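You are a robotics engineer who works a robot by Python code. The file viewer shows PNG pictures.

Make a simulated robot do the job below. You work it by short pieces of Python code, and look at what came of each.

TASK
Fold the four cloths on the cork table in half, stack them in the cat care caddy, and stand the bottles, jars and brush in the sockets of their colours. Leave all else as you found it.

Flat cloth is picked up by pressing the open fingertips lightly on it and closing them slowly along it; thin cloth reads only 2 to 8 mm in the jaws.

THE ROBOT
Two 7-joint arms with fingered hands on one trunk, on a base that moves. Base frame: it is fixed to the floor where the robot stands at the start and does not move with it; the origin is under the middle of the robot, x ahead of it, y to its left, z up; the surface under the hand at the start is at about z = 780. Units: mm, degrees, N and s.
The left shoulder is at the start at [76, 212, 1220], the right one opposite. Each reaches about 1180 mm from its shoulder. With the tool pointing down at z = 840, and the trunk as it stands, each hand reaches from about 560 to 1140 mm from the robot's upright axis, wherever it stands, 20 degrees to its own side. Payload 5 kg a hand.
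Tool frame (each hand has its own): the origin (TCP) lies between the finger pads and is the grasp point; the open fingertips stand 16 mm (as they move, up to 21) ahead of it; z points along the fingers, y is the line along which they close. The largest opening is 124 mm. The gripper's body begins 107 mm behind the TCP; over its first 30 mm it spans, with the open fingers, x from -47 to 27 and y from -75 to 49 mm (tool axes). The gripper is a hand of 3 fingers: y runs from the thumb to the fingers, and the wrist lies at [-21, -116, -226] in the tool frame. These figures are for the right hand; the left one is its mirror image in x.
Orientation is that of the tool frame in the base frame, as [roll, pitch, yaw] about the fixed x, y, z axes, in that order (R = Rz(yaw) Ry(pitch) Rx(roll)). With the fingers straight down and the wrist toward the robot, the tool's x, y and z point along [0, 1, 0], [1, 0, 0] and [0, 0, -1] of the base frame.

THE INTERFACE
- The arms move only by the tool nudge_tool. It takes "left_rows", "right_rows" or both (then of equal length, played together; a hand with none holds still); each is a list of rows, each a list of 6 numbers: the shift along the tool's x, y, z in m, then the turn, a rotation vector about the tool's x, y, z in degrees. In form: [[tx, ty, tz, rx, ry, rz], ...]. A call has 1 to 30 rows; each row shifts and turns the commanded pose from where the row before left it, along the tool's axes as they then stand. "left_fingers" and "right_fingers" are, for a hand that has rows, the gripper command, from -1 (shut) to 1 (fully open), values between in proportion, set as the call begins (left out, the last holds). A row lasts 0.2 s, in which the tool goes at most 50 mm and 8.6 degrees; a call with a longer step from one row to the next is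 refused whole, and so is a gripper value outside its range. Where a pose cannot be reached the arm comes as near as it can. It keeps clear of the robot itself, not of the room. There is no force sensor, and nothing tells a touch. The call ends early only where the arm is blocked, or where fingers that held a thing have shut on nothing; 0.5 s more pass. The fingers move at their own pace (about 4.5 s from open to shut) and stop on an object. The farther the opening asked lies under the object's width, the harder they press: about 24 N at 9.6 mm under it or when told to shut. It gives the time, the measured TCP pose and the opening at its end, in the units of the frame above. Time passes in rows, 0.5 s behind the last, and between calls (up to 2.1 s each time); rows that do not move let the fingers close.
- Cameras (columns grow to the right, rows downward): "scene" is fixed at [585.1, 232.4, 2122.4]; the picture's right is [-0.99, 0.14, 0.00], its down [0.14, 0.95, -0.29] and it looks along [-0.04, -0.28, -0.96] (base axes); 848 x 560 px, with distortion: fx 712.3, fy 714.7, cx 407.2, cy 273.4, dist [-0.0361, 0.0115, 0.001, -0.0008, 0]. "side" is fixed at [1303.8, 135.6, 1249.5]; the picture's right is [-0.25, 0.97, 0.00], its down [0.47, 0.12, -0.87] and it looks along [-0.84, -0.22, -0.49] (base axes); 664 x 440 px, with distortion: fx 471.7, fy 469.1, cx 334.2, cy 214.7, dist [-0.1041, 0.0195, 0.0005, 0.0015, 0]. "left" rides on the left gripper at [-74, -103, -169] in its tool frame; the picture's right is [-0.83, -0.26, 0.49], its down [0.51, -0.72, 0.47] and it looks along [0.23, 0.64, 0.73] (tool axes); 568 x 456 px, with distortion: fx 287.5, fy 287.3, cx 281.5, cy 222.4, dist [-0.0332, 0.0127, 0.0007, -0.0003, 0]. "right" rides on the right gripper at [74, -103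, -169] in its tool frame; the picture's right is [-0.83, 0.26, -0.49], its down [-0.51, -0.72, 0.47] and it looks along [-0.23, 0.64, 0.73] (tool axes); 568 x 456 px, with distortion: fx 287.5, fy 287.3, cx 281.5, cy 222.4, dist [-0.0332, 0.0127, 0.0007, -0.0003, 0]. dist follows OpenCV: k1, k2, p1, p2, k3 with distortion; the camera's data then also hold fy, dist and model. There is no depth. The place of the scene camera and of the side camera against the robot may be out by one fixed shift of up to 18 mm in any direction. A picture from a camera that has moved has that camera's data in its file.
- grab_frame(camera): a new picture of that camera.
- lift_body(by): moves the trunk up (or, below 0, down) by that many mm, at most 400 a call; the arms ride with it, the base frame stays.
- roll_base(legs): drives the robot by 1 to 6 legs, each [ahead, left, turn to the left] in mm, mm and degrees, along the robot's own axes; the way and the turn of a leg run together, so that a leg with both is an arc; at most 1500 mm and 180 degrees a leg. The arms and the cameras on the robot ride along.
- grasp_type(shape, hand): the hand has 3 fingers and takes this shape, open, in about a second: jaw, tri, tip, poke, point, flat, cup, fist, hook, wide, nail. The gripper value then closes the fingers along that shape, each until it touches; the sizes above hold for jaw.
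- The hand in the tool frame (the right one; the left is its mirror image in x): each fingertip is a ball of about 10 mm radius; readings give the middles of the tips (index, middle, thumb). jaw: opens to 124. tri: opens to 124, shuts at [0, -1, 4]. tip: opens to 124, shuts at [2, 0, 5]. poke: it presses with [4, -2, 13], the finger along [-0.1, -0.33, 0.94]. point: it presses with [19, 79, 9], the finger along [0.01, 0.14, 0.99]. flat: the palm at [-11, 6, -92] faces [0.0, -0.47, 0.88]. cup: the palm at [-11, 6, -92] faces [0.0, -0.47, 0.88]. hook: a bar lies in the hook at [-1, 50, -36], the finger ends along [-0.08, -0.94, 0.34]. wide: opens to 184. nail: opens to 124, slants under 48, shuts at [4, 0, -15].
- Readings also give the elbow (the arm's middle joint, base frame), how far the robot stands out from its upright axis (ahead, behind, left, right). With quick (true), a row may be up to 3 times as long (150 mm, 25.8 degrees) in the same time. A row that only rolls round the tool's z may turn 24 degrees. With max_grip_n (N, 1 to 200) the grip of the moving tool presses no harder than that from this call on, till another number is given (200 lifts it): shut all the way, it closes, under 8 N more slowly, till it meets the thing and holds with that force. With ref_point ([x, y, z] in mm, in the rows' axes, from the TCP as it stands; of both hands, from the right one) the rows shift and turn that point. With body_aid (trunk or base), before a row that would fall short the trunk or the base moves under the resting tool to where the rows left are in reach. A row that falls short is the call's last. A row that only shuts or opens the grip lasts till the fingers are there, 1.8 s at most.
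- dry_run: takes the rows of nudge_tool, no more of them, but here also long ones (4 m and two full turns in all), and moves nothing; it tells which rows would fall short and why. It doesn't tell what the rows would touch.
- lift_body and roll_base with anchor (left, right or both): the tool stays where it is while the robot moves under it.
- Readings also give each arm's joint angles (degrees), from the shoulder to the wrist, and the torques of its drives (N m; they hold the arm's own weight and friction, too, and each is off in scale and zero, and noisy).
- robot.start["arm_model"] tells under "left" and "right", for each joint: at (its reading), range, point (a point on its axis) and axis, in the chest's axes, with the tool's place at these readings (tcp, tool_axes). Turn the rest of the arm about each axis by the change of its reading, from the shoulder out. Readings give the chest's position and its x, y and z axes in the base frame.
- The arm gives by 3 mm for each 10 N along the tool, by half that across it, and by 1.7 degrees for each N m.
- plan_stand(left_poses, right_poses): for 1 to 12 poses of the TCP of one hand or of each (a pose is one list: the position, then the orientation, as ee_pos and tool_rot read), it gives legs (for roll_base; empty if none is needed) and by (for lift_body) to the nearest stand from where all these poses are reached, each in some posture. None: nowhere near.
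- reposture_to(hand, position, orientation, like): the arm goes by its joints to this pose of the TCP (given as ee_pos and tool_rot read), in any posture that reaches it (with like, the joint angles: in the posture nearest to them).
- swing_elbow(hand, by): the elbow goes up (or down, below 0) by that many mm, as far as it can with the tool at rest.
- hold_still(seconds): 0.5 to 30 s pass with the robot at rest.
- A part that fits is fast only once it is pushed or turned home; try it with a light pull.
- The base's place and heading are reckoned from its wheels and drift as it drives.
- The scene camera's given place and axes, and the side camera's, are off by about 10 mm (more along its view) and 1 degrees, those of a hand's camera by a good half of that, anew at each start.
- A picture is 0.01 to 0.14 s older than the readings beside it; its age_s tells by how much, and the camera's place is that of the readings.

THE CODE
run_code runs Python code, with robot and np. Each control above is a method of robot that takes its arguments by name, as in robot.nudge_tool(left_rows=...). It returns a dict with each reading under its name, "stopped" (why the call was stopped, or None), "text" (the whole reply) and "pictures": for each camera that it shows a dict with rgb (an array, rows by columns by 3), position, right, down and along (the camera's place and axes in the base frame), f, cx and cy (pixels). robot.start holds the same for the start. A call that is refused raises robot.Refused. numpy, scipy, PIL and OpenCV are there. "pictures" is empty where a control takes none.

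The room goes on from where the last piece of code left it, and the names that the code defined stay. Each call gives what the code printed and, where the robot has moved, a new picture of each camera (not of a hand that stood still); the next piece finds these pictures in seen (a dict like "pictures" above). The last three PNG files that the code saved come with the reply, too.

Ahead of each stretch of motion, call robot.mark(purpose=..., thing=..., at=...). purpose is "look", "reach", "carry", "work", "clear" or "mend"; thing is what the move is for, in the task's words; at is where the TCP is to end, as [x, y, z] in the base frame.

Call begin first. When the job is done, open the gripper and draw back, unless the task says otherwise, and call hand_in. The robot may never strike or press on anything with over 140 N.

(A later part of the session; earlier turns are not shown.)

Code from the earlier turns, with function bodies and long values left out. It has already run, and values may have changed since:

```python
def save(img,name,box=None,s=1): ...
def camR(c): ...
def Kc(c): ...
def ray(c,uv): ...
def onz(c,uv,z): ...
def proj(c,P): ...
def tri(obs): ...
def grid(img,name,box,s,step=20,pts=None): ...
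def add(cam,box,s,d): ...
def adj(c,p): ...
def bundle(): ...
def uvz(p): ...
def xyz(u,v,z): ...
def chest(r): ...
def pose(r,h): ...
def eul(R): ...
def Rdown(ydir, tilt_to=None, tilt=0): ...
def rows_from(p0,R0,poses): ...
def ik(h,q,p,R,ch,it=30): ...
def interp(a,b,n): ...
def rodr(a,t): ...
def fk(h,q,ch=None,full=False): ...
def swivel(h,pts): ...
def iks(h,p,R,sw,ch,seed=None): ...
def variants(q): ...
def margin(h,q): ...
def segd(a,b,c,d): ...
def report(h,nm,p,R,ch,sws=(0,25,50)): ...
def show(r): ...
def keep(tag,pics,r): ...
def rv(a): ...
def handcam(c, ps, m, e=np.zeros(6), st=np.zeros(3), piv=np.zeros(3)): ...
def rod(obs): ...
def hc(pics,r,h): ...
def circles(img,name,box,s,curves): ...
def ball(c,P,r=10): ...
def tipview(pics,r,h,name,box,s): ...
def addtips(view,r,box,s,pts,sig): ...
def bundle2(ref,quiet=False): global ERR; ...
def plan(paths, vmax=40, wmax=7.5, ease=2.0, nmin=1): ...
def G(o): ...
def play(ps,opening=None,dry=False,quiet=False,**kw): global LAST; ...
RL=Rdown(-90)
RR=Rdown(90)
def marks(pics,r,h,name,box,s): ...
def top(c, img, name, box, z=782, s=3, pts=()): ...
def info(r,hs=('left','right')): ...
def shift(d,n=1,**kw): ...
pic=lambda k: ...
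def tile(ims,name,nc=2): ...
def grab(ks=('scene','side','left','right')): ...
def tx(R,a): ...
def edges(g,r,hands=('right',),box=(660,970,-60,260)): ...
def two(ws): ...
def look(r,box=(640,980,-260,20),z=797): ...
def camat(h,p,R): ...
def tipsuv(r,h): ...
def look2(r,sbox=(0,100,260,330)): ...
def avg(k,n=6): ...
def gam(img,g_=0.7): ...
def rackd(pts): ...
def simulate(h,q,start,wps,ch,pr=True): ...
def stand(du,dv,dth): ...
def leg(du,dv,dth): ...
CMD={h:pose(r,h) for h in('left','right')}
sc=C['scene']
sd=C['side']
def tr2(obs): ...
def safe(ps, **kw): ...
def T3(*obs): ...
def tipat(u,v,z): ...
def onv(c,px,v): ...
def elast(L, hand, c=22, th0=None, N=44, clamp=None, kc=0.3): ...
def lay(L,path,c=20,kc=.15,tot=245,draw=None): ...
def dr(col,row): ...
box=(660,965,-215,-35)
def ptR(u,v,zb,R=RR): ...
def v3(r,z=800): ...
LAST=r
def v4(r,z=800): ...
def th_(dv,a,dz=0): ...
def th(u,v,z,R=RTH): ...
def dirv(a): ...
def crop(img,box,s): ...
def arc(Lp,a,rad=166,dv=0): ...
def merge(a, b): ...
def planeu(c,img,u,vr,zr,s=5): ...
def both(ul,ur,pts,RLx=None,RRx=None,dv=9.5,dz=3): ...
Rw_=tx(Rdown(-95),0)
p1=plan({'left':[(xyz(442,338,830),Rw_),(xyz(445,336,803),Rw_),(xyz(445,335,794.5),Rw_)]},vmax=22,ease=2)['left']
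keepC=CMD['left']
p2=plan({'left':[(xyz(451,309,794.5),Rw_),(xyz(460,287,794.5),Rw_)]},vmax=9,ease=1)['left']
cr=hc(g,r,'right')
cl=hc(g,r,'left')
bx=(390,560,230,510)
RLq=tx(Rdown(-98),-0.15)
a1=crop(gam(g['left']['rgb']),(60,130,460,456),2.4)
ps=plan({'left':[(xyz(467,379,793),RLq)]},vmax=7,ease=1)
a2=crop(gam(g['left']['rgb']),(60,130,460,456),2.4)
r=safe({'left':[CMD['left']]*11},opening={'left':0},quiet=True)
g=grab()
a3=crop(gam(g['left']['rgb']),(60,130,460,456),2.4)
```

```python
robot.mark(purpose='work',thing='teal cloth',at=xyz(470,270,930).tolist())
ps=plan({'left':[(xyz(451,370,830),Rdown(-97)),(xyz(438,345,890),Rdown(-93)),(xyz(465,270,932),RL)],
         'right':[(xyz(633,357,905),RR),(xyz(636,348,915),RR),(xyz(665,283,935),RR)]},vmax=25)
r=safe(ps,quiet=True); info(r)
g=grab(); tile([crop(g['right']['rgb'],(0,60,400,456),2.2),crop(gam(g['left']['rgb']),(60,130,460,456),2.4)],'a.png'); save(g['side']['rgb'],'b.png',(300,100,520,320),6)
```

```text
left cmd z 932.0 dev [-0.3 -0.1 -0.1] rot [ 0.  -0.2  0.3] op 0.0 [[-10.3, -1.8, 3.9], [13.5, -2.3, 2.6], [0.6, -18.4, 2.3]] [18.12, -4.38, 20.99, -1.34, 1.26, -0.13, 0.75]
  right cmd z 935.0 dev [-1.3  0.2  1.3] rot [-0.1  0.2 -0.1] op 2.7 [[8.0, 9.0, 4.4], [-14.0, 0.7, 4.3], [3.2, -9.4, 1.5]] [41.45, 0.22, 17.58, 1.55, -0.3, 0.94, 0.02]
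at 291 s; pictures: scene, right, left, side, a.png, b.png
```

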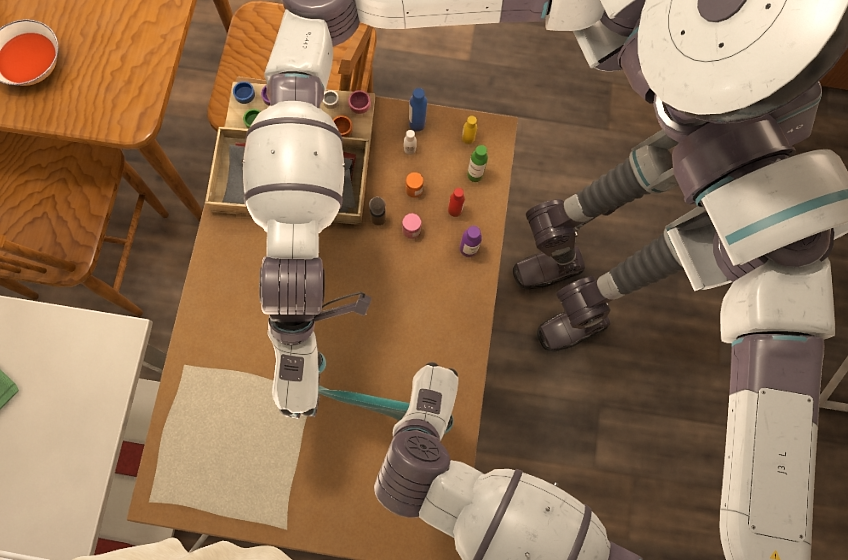

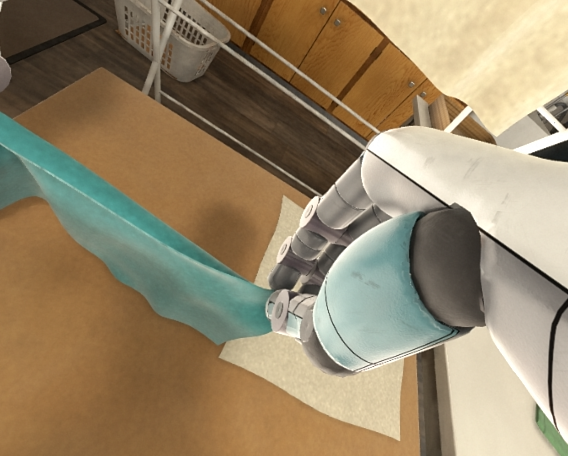

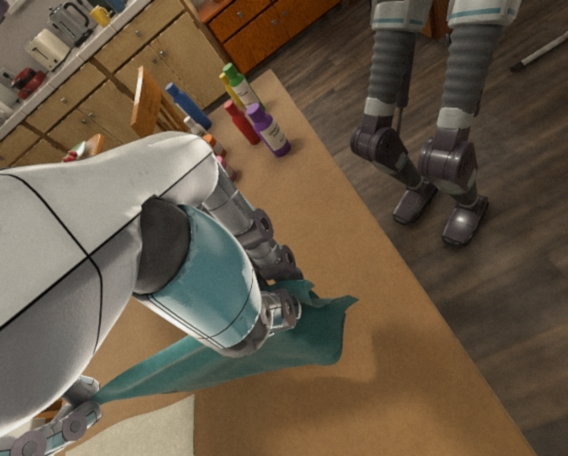

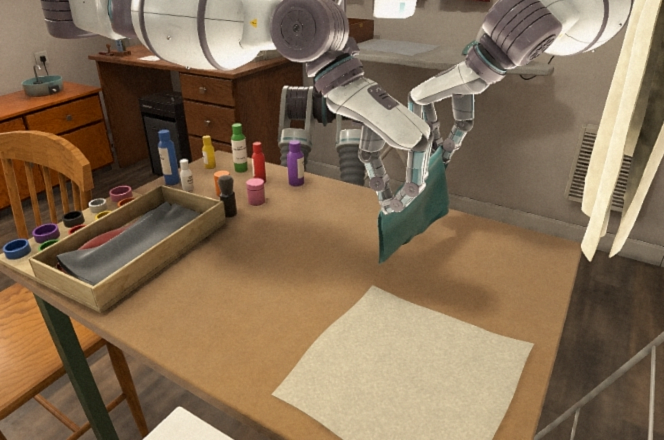

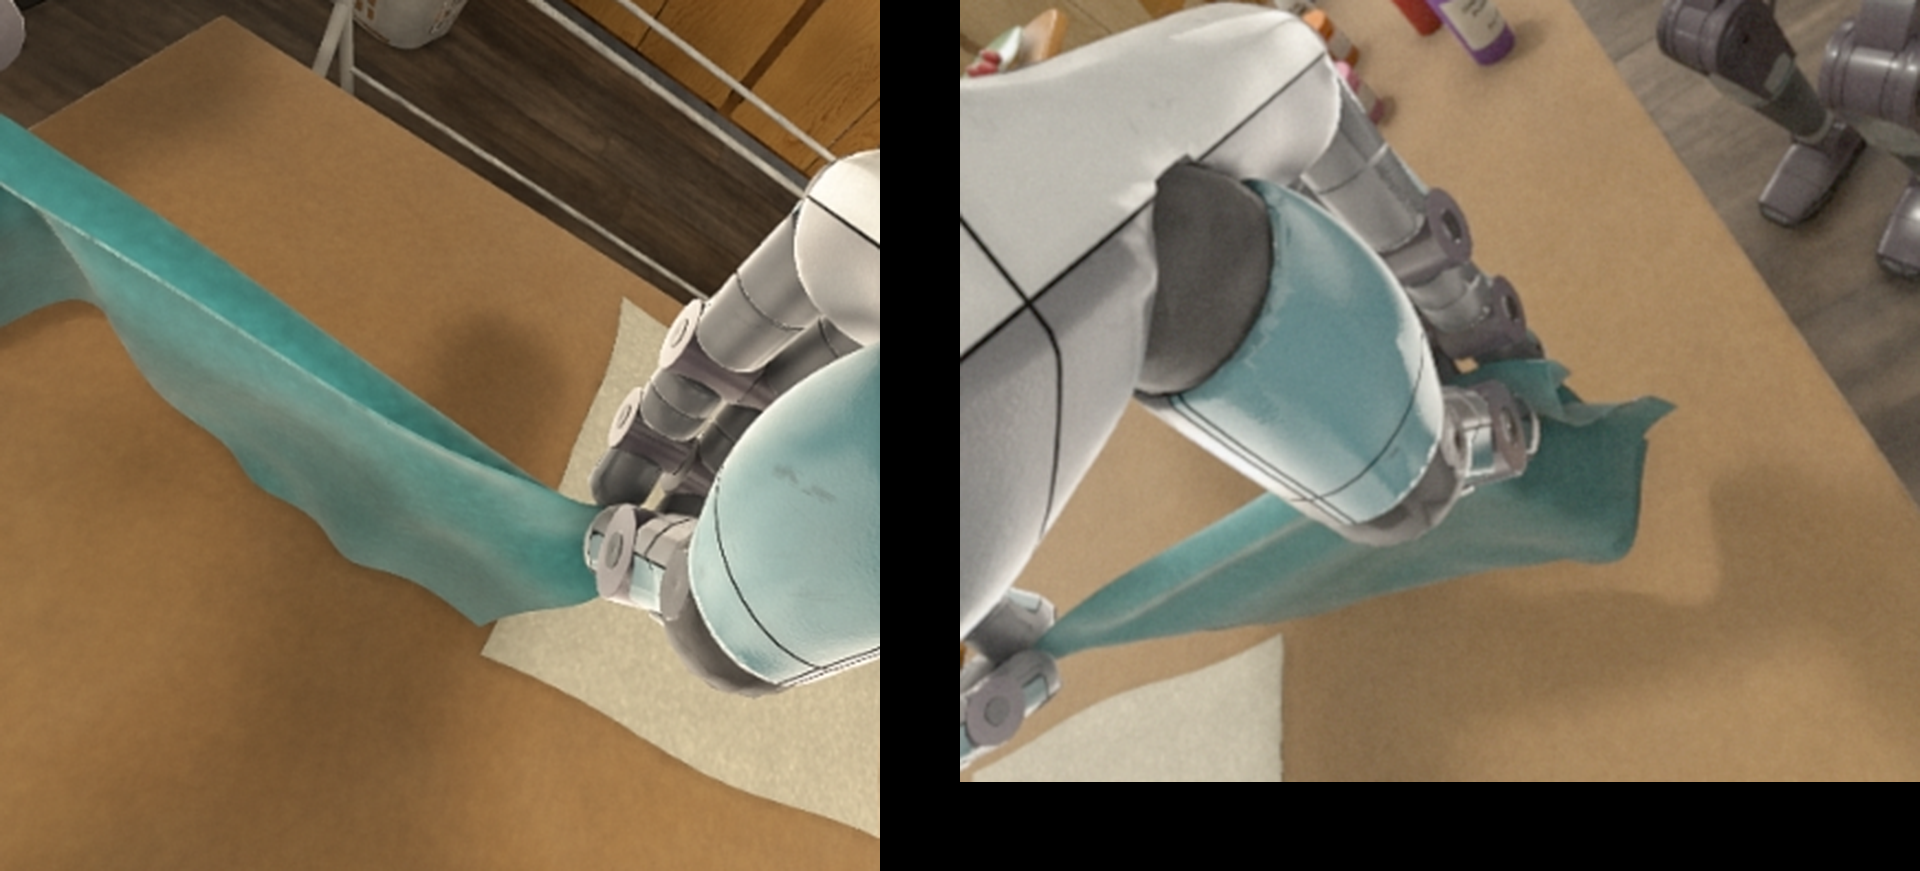

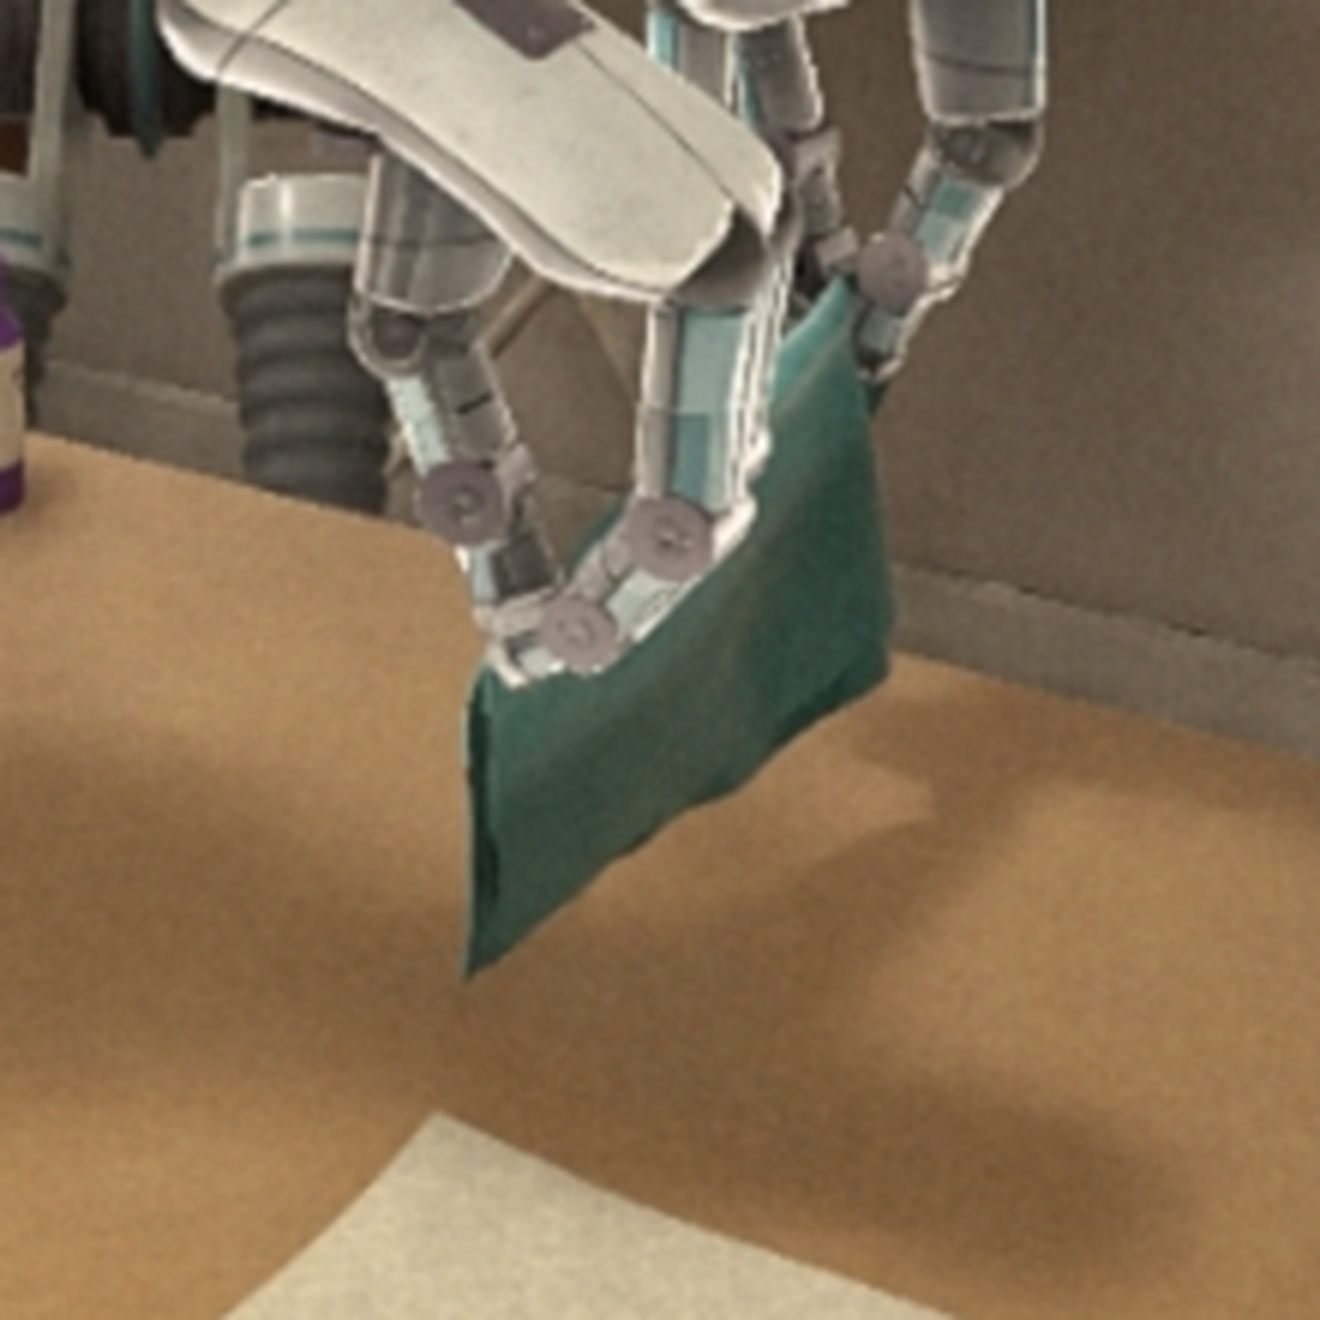

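```python
robot.mark(purpose='carry',thing='teal cloth',at=xyz(712,-178,845).tolist())
ps=plan({'left':[(xyz(u,v,z),RL) for u,v,z in [(600,130,932),(700,25,915),(712,-12,905)]],
         'right':[(xyz(u,v,z),RR) for u,v,z in [(798.5,148,935),(898,47,917),(910,12,907)]]},vmax=35,ease=2)
keepC=dict(CMD); 
for h in CMD: CMD[h]=ps[h][-1]
p2=plan({'left':[(xyz(712,v,z),RL) for v,z in [(-68,888),(-110,868),(-146,854),(-178,845)]],
         'right':[(xyz(910,v,z),RR) for v,z in [(-43,890),(-85,869),(-121,855),(-154,846)]]},vmax=20,ease=2)
CMD.update(keepC)
# one flowing path: drop the slow ends at the joint
ps={h:ps[h][:-1]+p2[h][1:] for h in ps}
print([np.round(np.linalg.norm(a[0]-b[0])) for a,b in zip(ps['left'][1:],ps['left'])])
if play(ps,dry=True):
    r=safe(ps,quiet=True); info(r); g=v4(r,z=815)
```

```text
[np.float64(26.0), np.float64(35.0), np.float64(35.0), np.float64(35.0), np.float64(35.0), np.float64(35.0), np.float64(35.0), np.float64(35.0), np.float64(35.0), np.float64(35.0), np.float64(26.0), np.float64(28.0), np.float64(20.0), np.float64(20.0), np.float64(20.0), np.float64(20.0), np.float64(20.0), np.float64(20.0), np.float64(19.0), np.float64(14.0), np.float64(5.0)]
dry 22 every row is in reach
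  left cmd z 845.0 dev [-0.3  0.4  0.5] rot [ 0.1  0.1 -0.2] op 0.0 [[-10.3, -1.8, 3.9], [13.5, -2.3, 2.6], [0.6, -18.4, 2.3]] [26.43, -6.47, 22.95, -1.01, 0.74, 0.58, 0.61]
  right cmd z 846.0 dev [-0.1  0.4  0.1] rot [ 0.1  0.1 -0. ] op 2.7 [[8.0, 9.0, 4.4], [-14.0, 0.7, 4.3], [1.6, -9.0, 1.4]] [30.89, 7.66, 16.74, 3.64, 0.72, 0.66, 0.23]
at 296 s; pictures: scene, right, left, side, c.png, a.png, b.png
```

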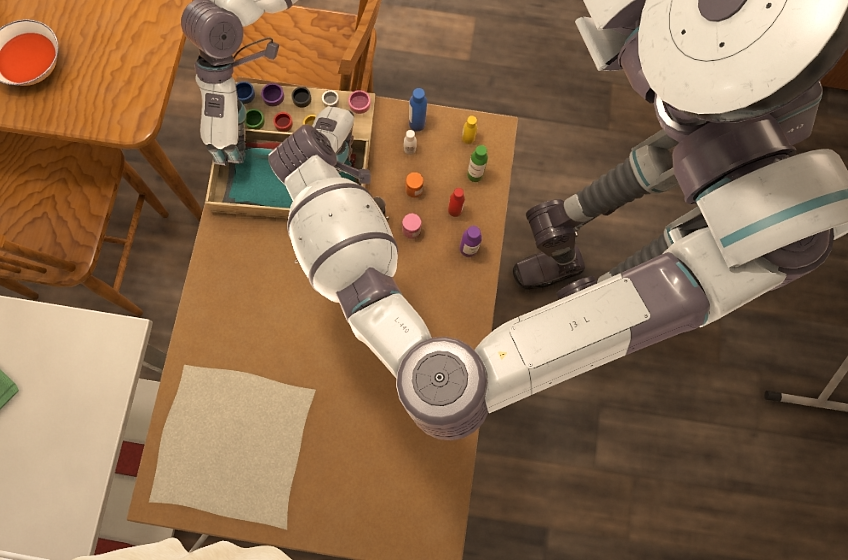

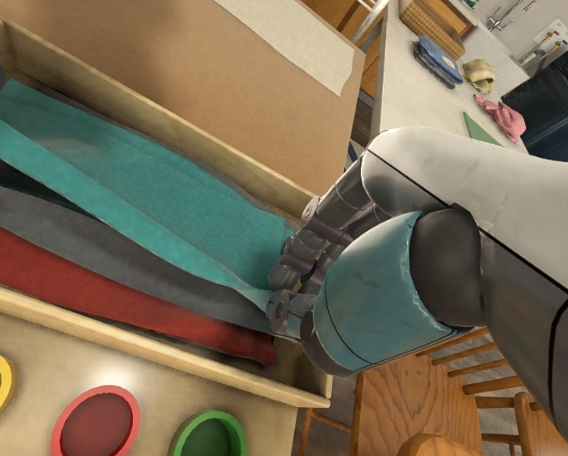

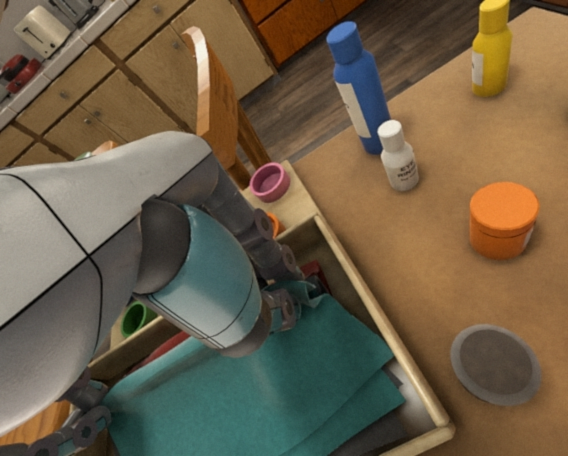

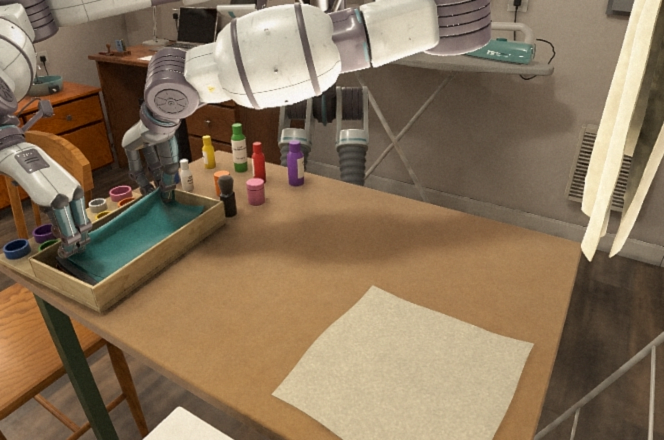

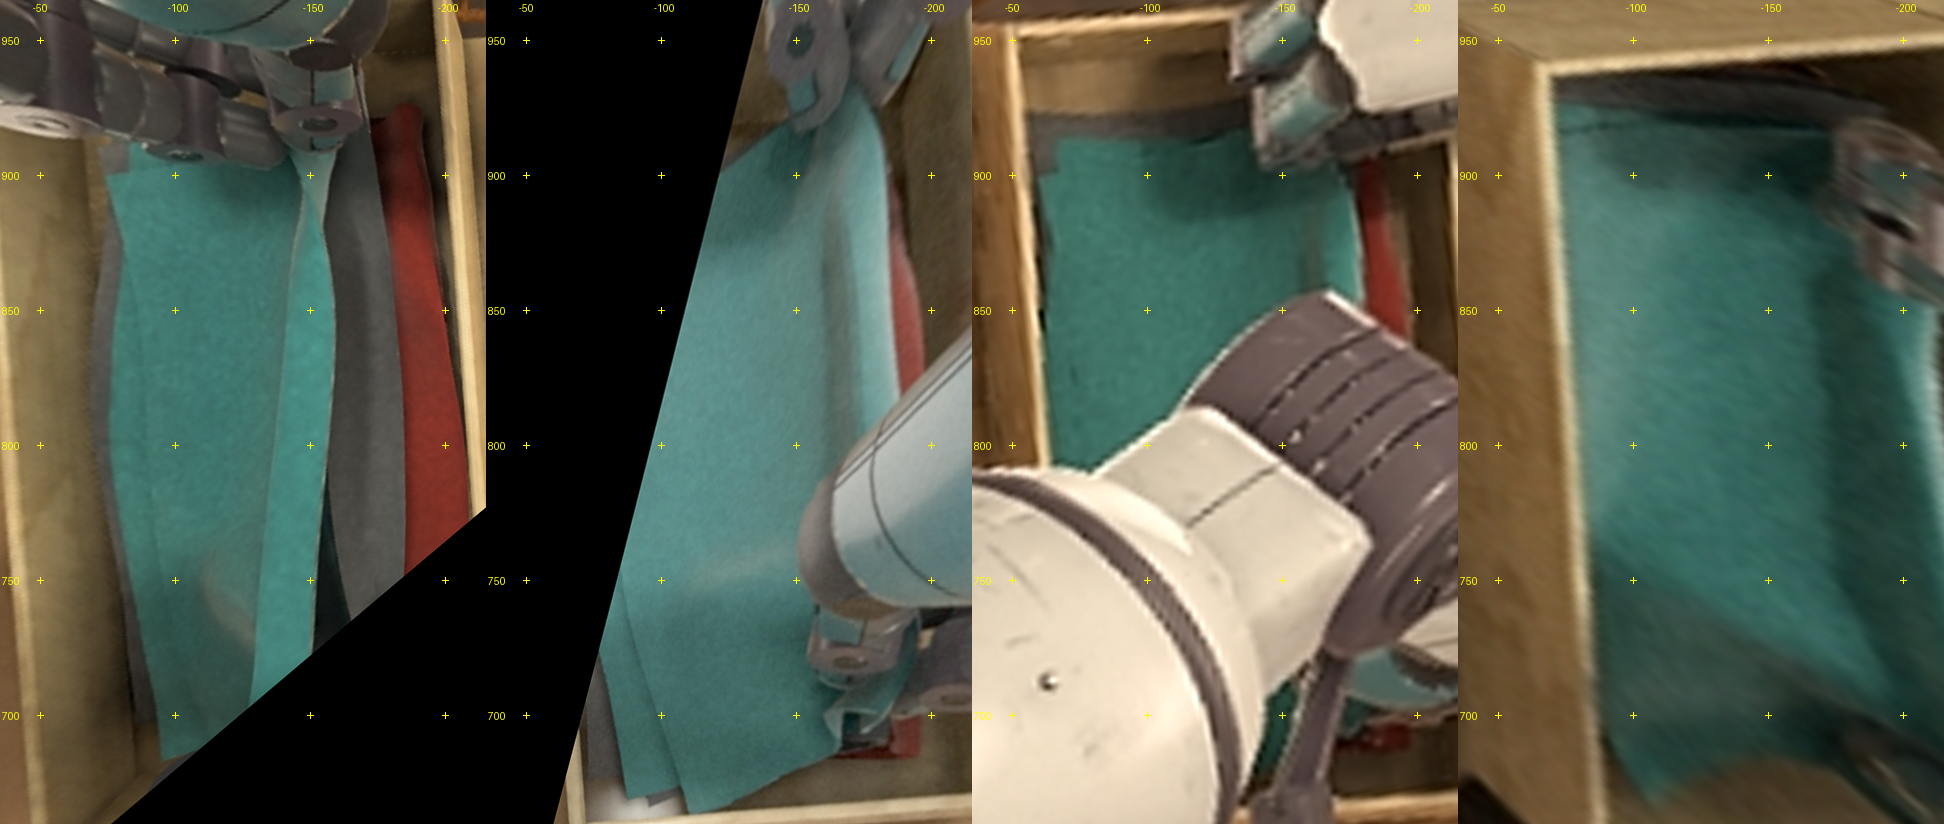

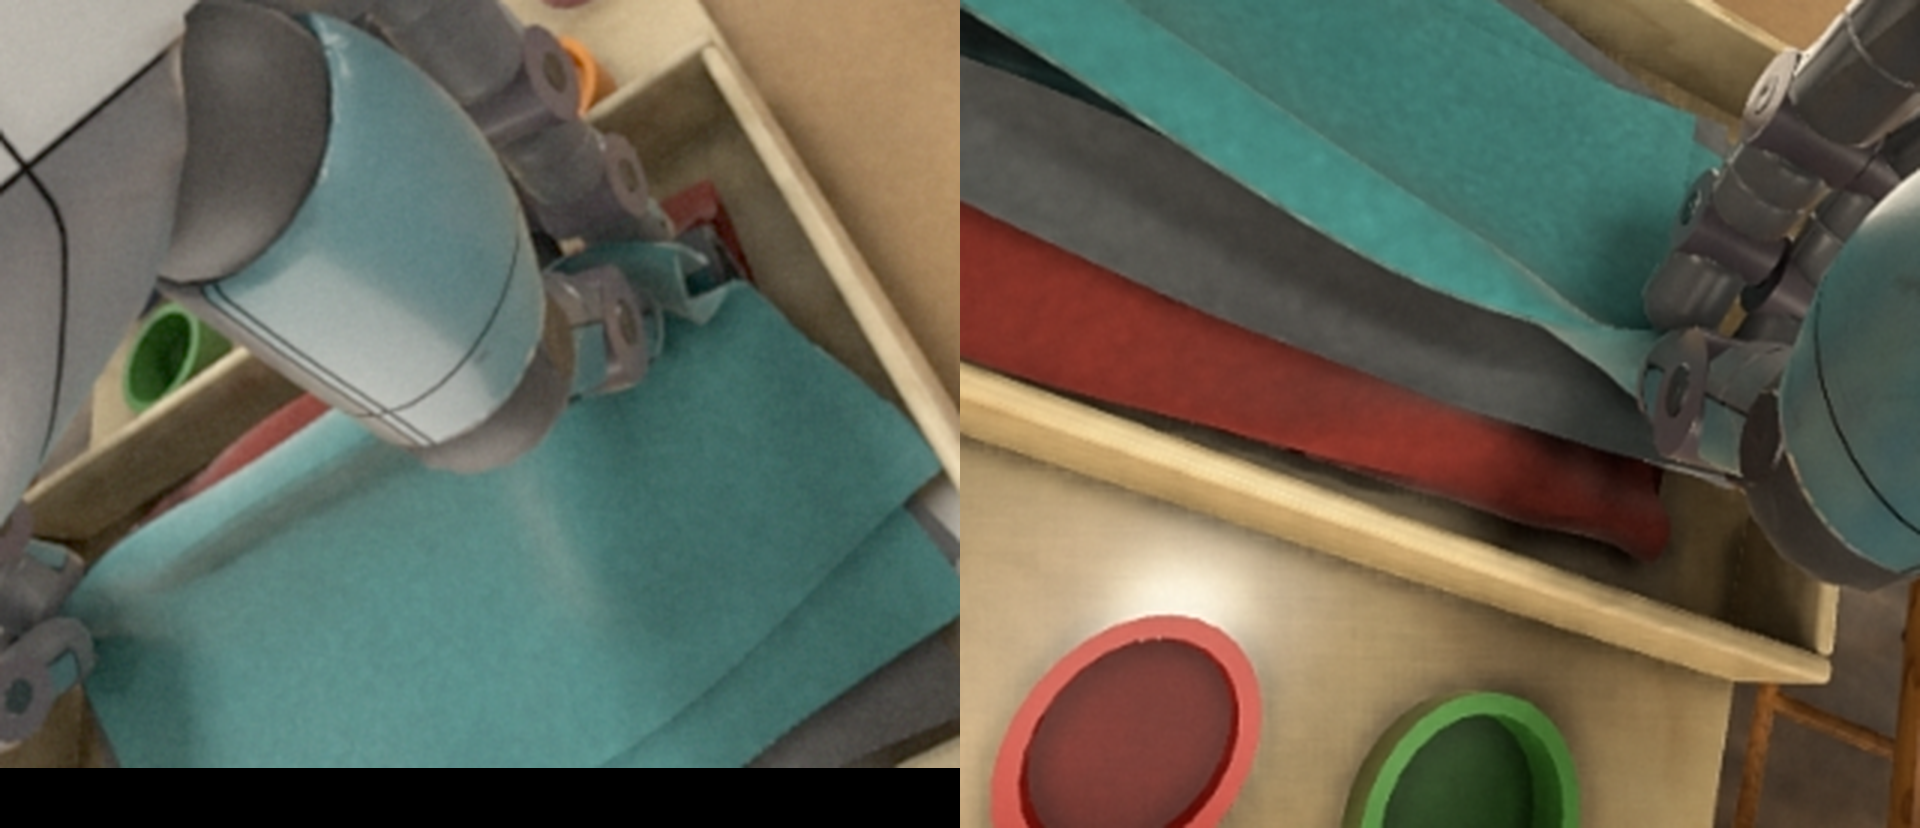

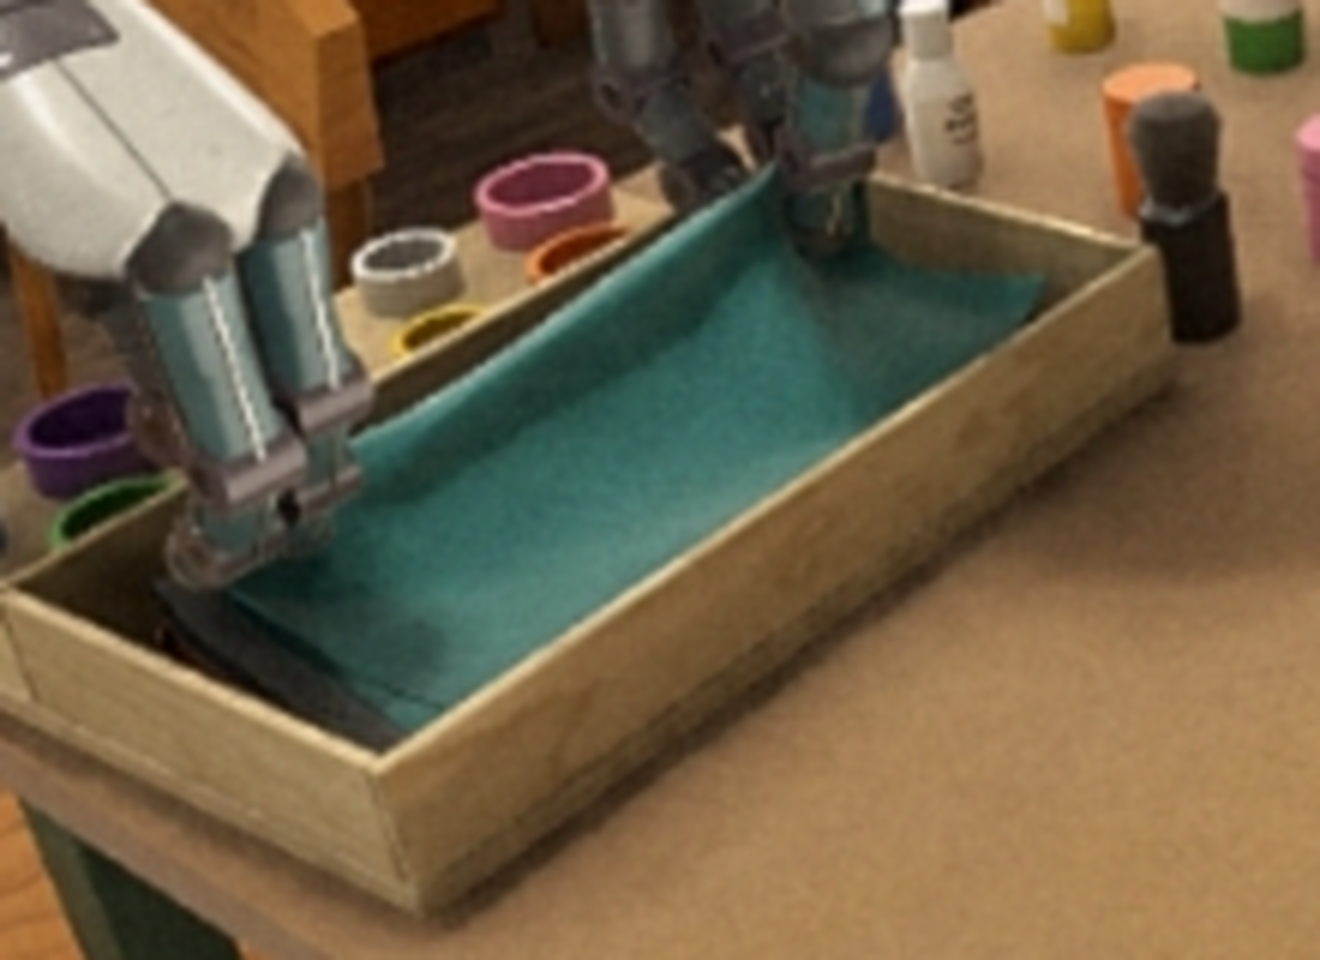

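```python
ch=chest(LAST)
RLc=tx(Rdown(76),-0.15); RRc=tx(Rdown(75),-0.6)
Lw=[(xyz(712,-186,875),RL),(xyz(700,-120,915),Rdown(-68)),(xyz(680,100,925),Rdown(0)),(xyz(695,330,880),Rdown(62)),(xyz(710,397,815),RLc)]
Rw=[(xyz(910,-164,876),RR),(xyz(915,-105,915),RR),(xyz(925,105,915),Rdown(84)),(xyz(918,330,870),Rdown(76)),(xyz(912,394,818),RRc)]
L2=[(xyz(710,397,792),RLc),(xyz(710,360,915),Rdown(75)),(xyz(712,10,915),Rdown(68)),(xyz(712,-165,855),Rdown(62))]
R2=[(xyz(912,394,794),RRc),(xyz(912,358,917),Rdown(77)),(xyz(912,24,917),Rdown(88)),(xyz(912,-152,857),RR)]
simulate('left',np.array(LAST['left_joint angles']),CMD['left'],[(str(i),w) for i,w in enumerate(Lw+L2)],ch)
simulate('right',np.array(LAST['right_joint angles']),CMD['right'],[(str(i),w) for i,w in enumerate(Rw+R2)],ch)
ps=plan({'left':Lw+L2,'right':Rw+R2},vmax=42); print(play(ps,dry=True))
```

```text
left 0 [ 115.    8. -101.   92.  112.  -50.  -45.] err 0.0 elbow [ 465.  272. 1186.] rack 275
left 1 [ 124.   18. -106.  104.  102.  -39.  -16.] err 0.0 elbow [ 417.  336. 1255.] rack 198
left 2 [ 130.   37. -113.  121.   53.  -54.   70.] err 0.0 elbow [ 284.  436. 1287.] rack 129
left 3 [ 125.   41. -113.  106.   52.  -79.  108.] err 0.0 elbow [ 261.  451. 1250.] rack 140
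left 4 [ 119.   38. -113.   93.   52.  -79.  114.] err 0.1 elbow [ 282.  441. 1212.] rack 145
left 5 [ 117.   37. -114.   92.   51.  -78.  115.] err 0.0 elbow [ 286.  439. 1200.] rack 148
left 6 [ 126.   38. -111.  100.   58.  -86.  113.] err 0.0 elbow [ 278.  442. 1263.] rack 136
left 7 [ 124.   11. -106.  107.   66. -101.  137.] err 0.0 elbow [ 453.  289. 1261.] rack 134
left 8 [ 118.   -8. -107.   99.   64. -103.  142.] err 0.0 elbow [ 521.  150. 1209.] rack 250
right 0 [104.  66. -85.  93. 109. -53. -44.] err 0.0 elbow [ 658. -622. 1167.] rack 786
right 1 [108.  60. -85.  92. 106. -55. -38.] err 0.0 elbow [ 682. -582. 1175.] rack 737
right 2 [111.  39. -88.  78.  97. -51. -21.] err 0.0 elbow [ 736. -408. 1173.] rack 530
right 3 [110.  10. -90.  47.  93. -47. -14.] err 0.0 elbow [ 699. -173. 1151.] rack 305
right 4 [106.  -5. -86.  22.  97. -45. -27.] err 0.0 elbow [ 631.  -67. 1122.] rack 242
right 5 [105.  -9. -85.  15.  99. -45. -32.] err 0.1 elbow [ 610.  -46. 1112.] rack 242
right 6 [113.   6. -89.  43.  95. -50. -15.] err 0.0 elbow [ 689. -144. 1174.] rack 245
right 7 [110.  48. -87.  86. 100. -53. -27.] err 0.0 elbow [ 722. -483. 1172.] rack 304
right 8 [103.  64. -85.  92. 108. -51. -44.] err 0.0 elbow [ 664. -611. 1159.] rack 624
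dry 43 every row is in reach
True
at 296 s; pictures: scene, side
```

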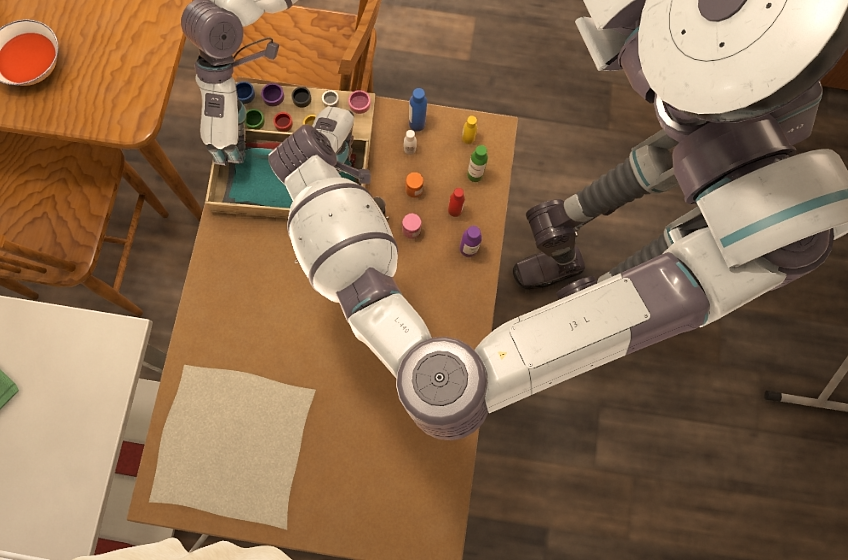

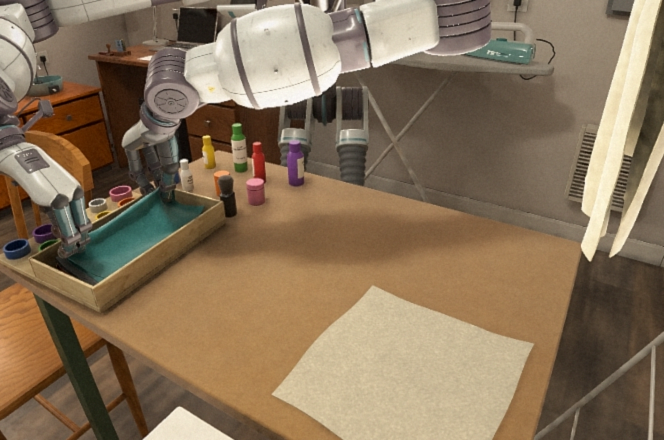

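```python
RLc=tx(Rdown(71),-0.15); RRc=tx(Rdown(77),-0.6)
robot.mark(purpose='clear',thing='teal cloth',at=xyz(700,-120,915).tolist())
ps={'left':[(xyz(712+0.6*i,-178-1.5*i,845+0.2*i),RL) for i in range(1,6)],'right':[(xyz(910+0.6*i,-154-2.0*i,846),RR) for i in range(1,6)]}
r=safe(ps,opening=24,quiet=True); info(r)
g=grab(); tile([top(hc(g,r,'right'),g['right']['rgb'],None,box,z=818,s=2.7),top(hc(g,r,'left'),gam(g['left']['rgb']),None,box,z=818,s=2.7)],'c.png')
Lw=[(xyz(715,-188,880),RL),(xyz(700,-120,920),Rdown(-68)),(xyz(680,100,925),Rdown(0)),(xyz(700,330,880),Rdown(58)),(xyz(719,400,816),RLc)]
Rw=[(xyz(913,-166,881),RR),(xyz(916,-105,920),RR),(xyz(925,105,915),Rdown(85)),(xyz(916,330,870),Rdown(78)),(xyz(907,397,819),RRc)]
if r['left_opening']>12 and r['right_opening']>12:
    robot.mark(purpose='reach',thing='cream cloth',at=xyz(719,400,792.5).tolist())
    ps=plan({'left':Lw,'right':Rw},vmax=42,wmax=8,ease=2)
    if play(ps,dry=True):
        r=safe(ps,opening=50,quiet=False); info(r)
        g={k:avg(k,4) for k in ('scene','side','left','right')}
        edges(g,r,('right','left'),box=(660,970,230,540))
        tile([top(sc,g['scene']['rgb'],None,(650,975,-360,-30),z=818,s=2.8),crop(g['side']['rgb'],(20,170,250,330),4.3)],'a.png')
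```

```text
left cmd z 846.0 dev [0.3 0.2 0.2] rot [ 0.   0.1 -0.2] op 25.8 [[-8.5, 21.9, 3.8], [15.7, 22.2, 5.4], [0.2, -23.2, 4.0]] [26.69, -7.08, 22.47, -0.51, 0.62, 0.6, 0.68]
  right cmd z 846.0 dev [-0.2  0.5  0.3] rot [ 0.1  0.1 -0. ] op 23.9 [[7.8, 22.8, 5.0], [-15.1, 22.9, 5.1], [-0.4, -22.8, 3.3]] [29.65, 8.97, 17.24, 3.77, 0.99, 0.59, 0.13]
dry 24 every row is in reach
t 302.6 stopped None base [30.5, -225.9, 11.5] chest [86.7, -213.8, 1232.3]
  left [719.3 400.1 816.8] dev [0.3 0.1 0.8] [-0.  -0.2  0.1] open 49.0 q [119, 38, -113, 93, 51, -76, 110] elb [ 279.  443. 1214.]
  right [906.2 397.8 820.4] dev [-0.8  0.8  1.4] [ 0.   0.3 -0.3] open 48.3 q [106, -7, -85, 19, 99, -47, -32] elb [ 623.  -56. 1124.]
  left cmd z 816.0 dev [0.3 0.1 0.8] rot [-0.  -0.2  0.1] op 49.0 [[-8.0, 34.1, 4.7], [14.9, 34.4, 5.9], [-0.8, -34.6, 2.9]] [26.43, -5.4, 21.43, -4.14, -1.55, -0.21, 0.73]
  right cmd z 819.0 dev [-0.8  0.8  1.4] rot [ 0.   0.3 -0.3] op 48.3 [[7.7, 34.0, 5.4], [-15.7, 35.1, 5.2], [-0.4, -34.8, 2.8]] [48.74, -2.46, 5.7, 4.52, 0.62, 0.99, 0.18]
at 303 s; pictures: scene, right, left, side, c.png, b.png, a.png
```

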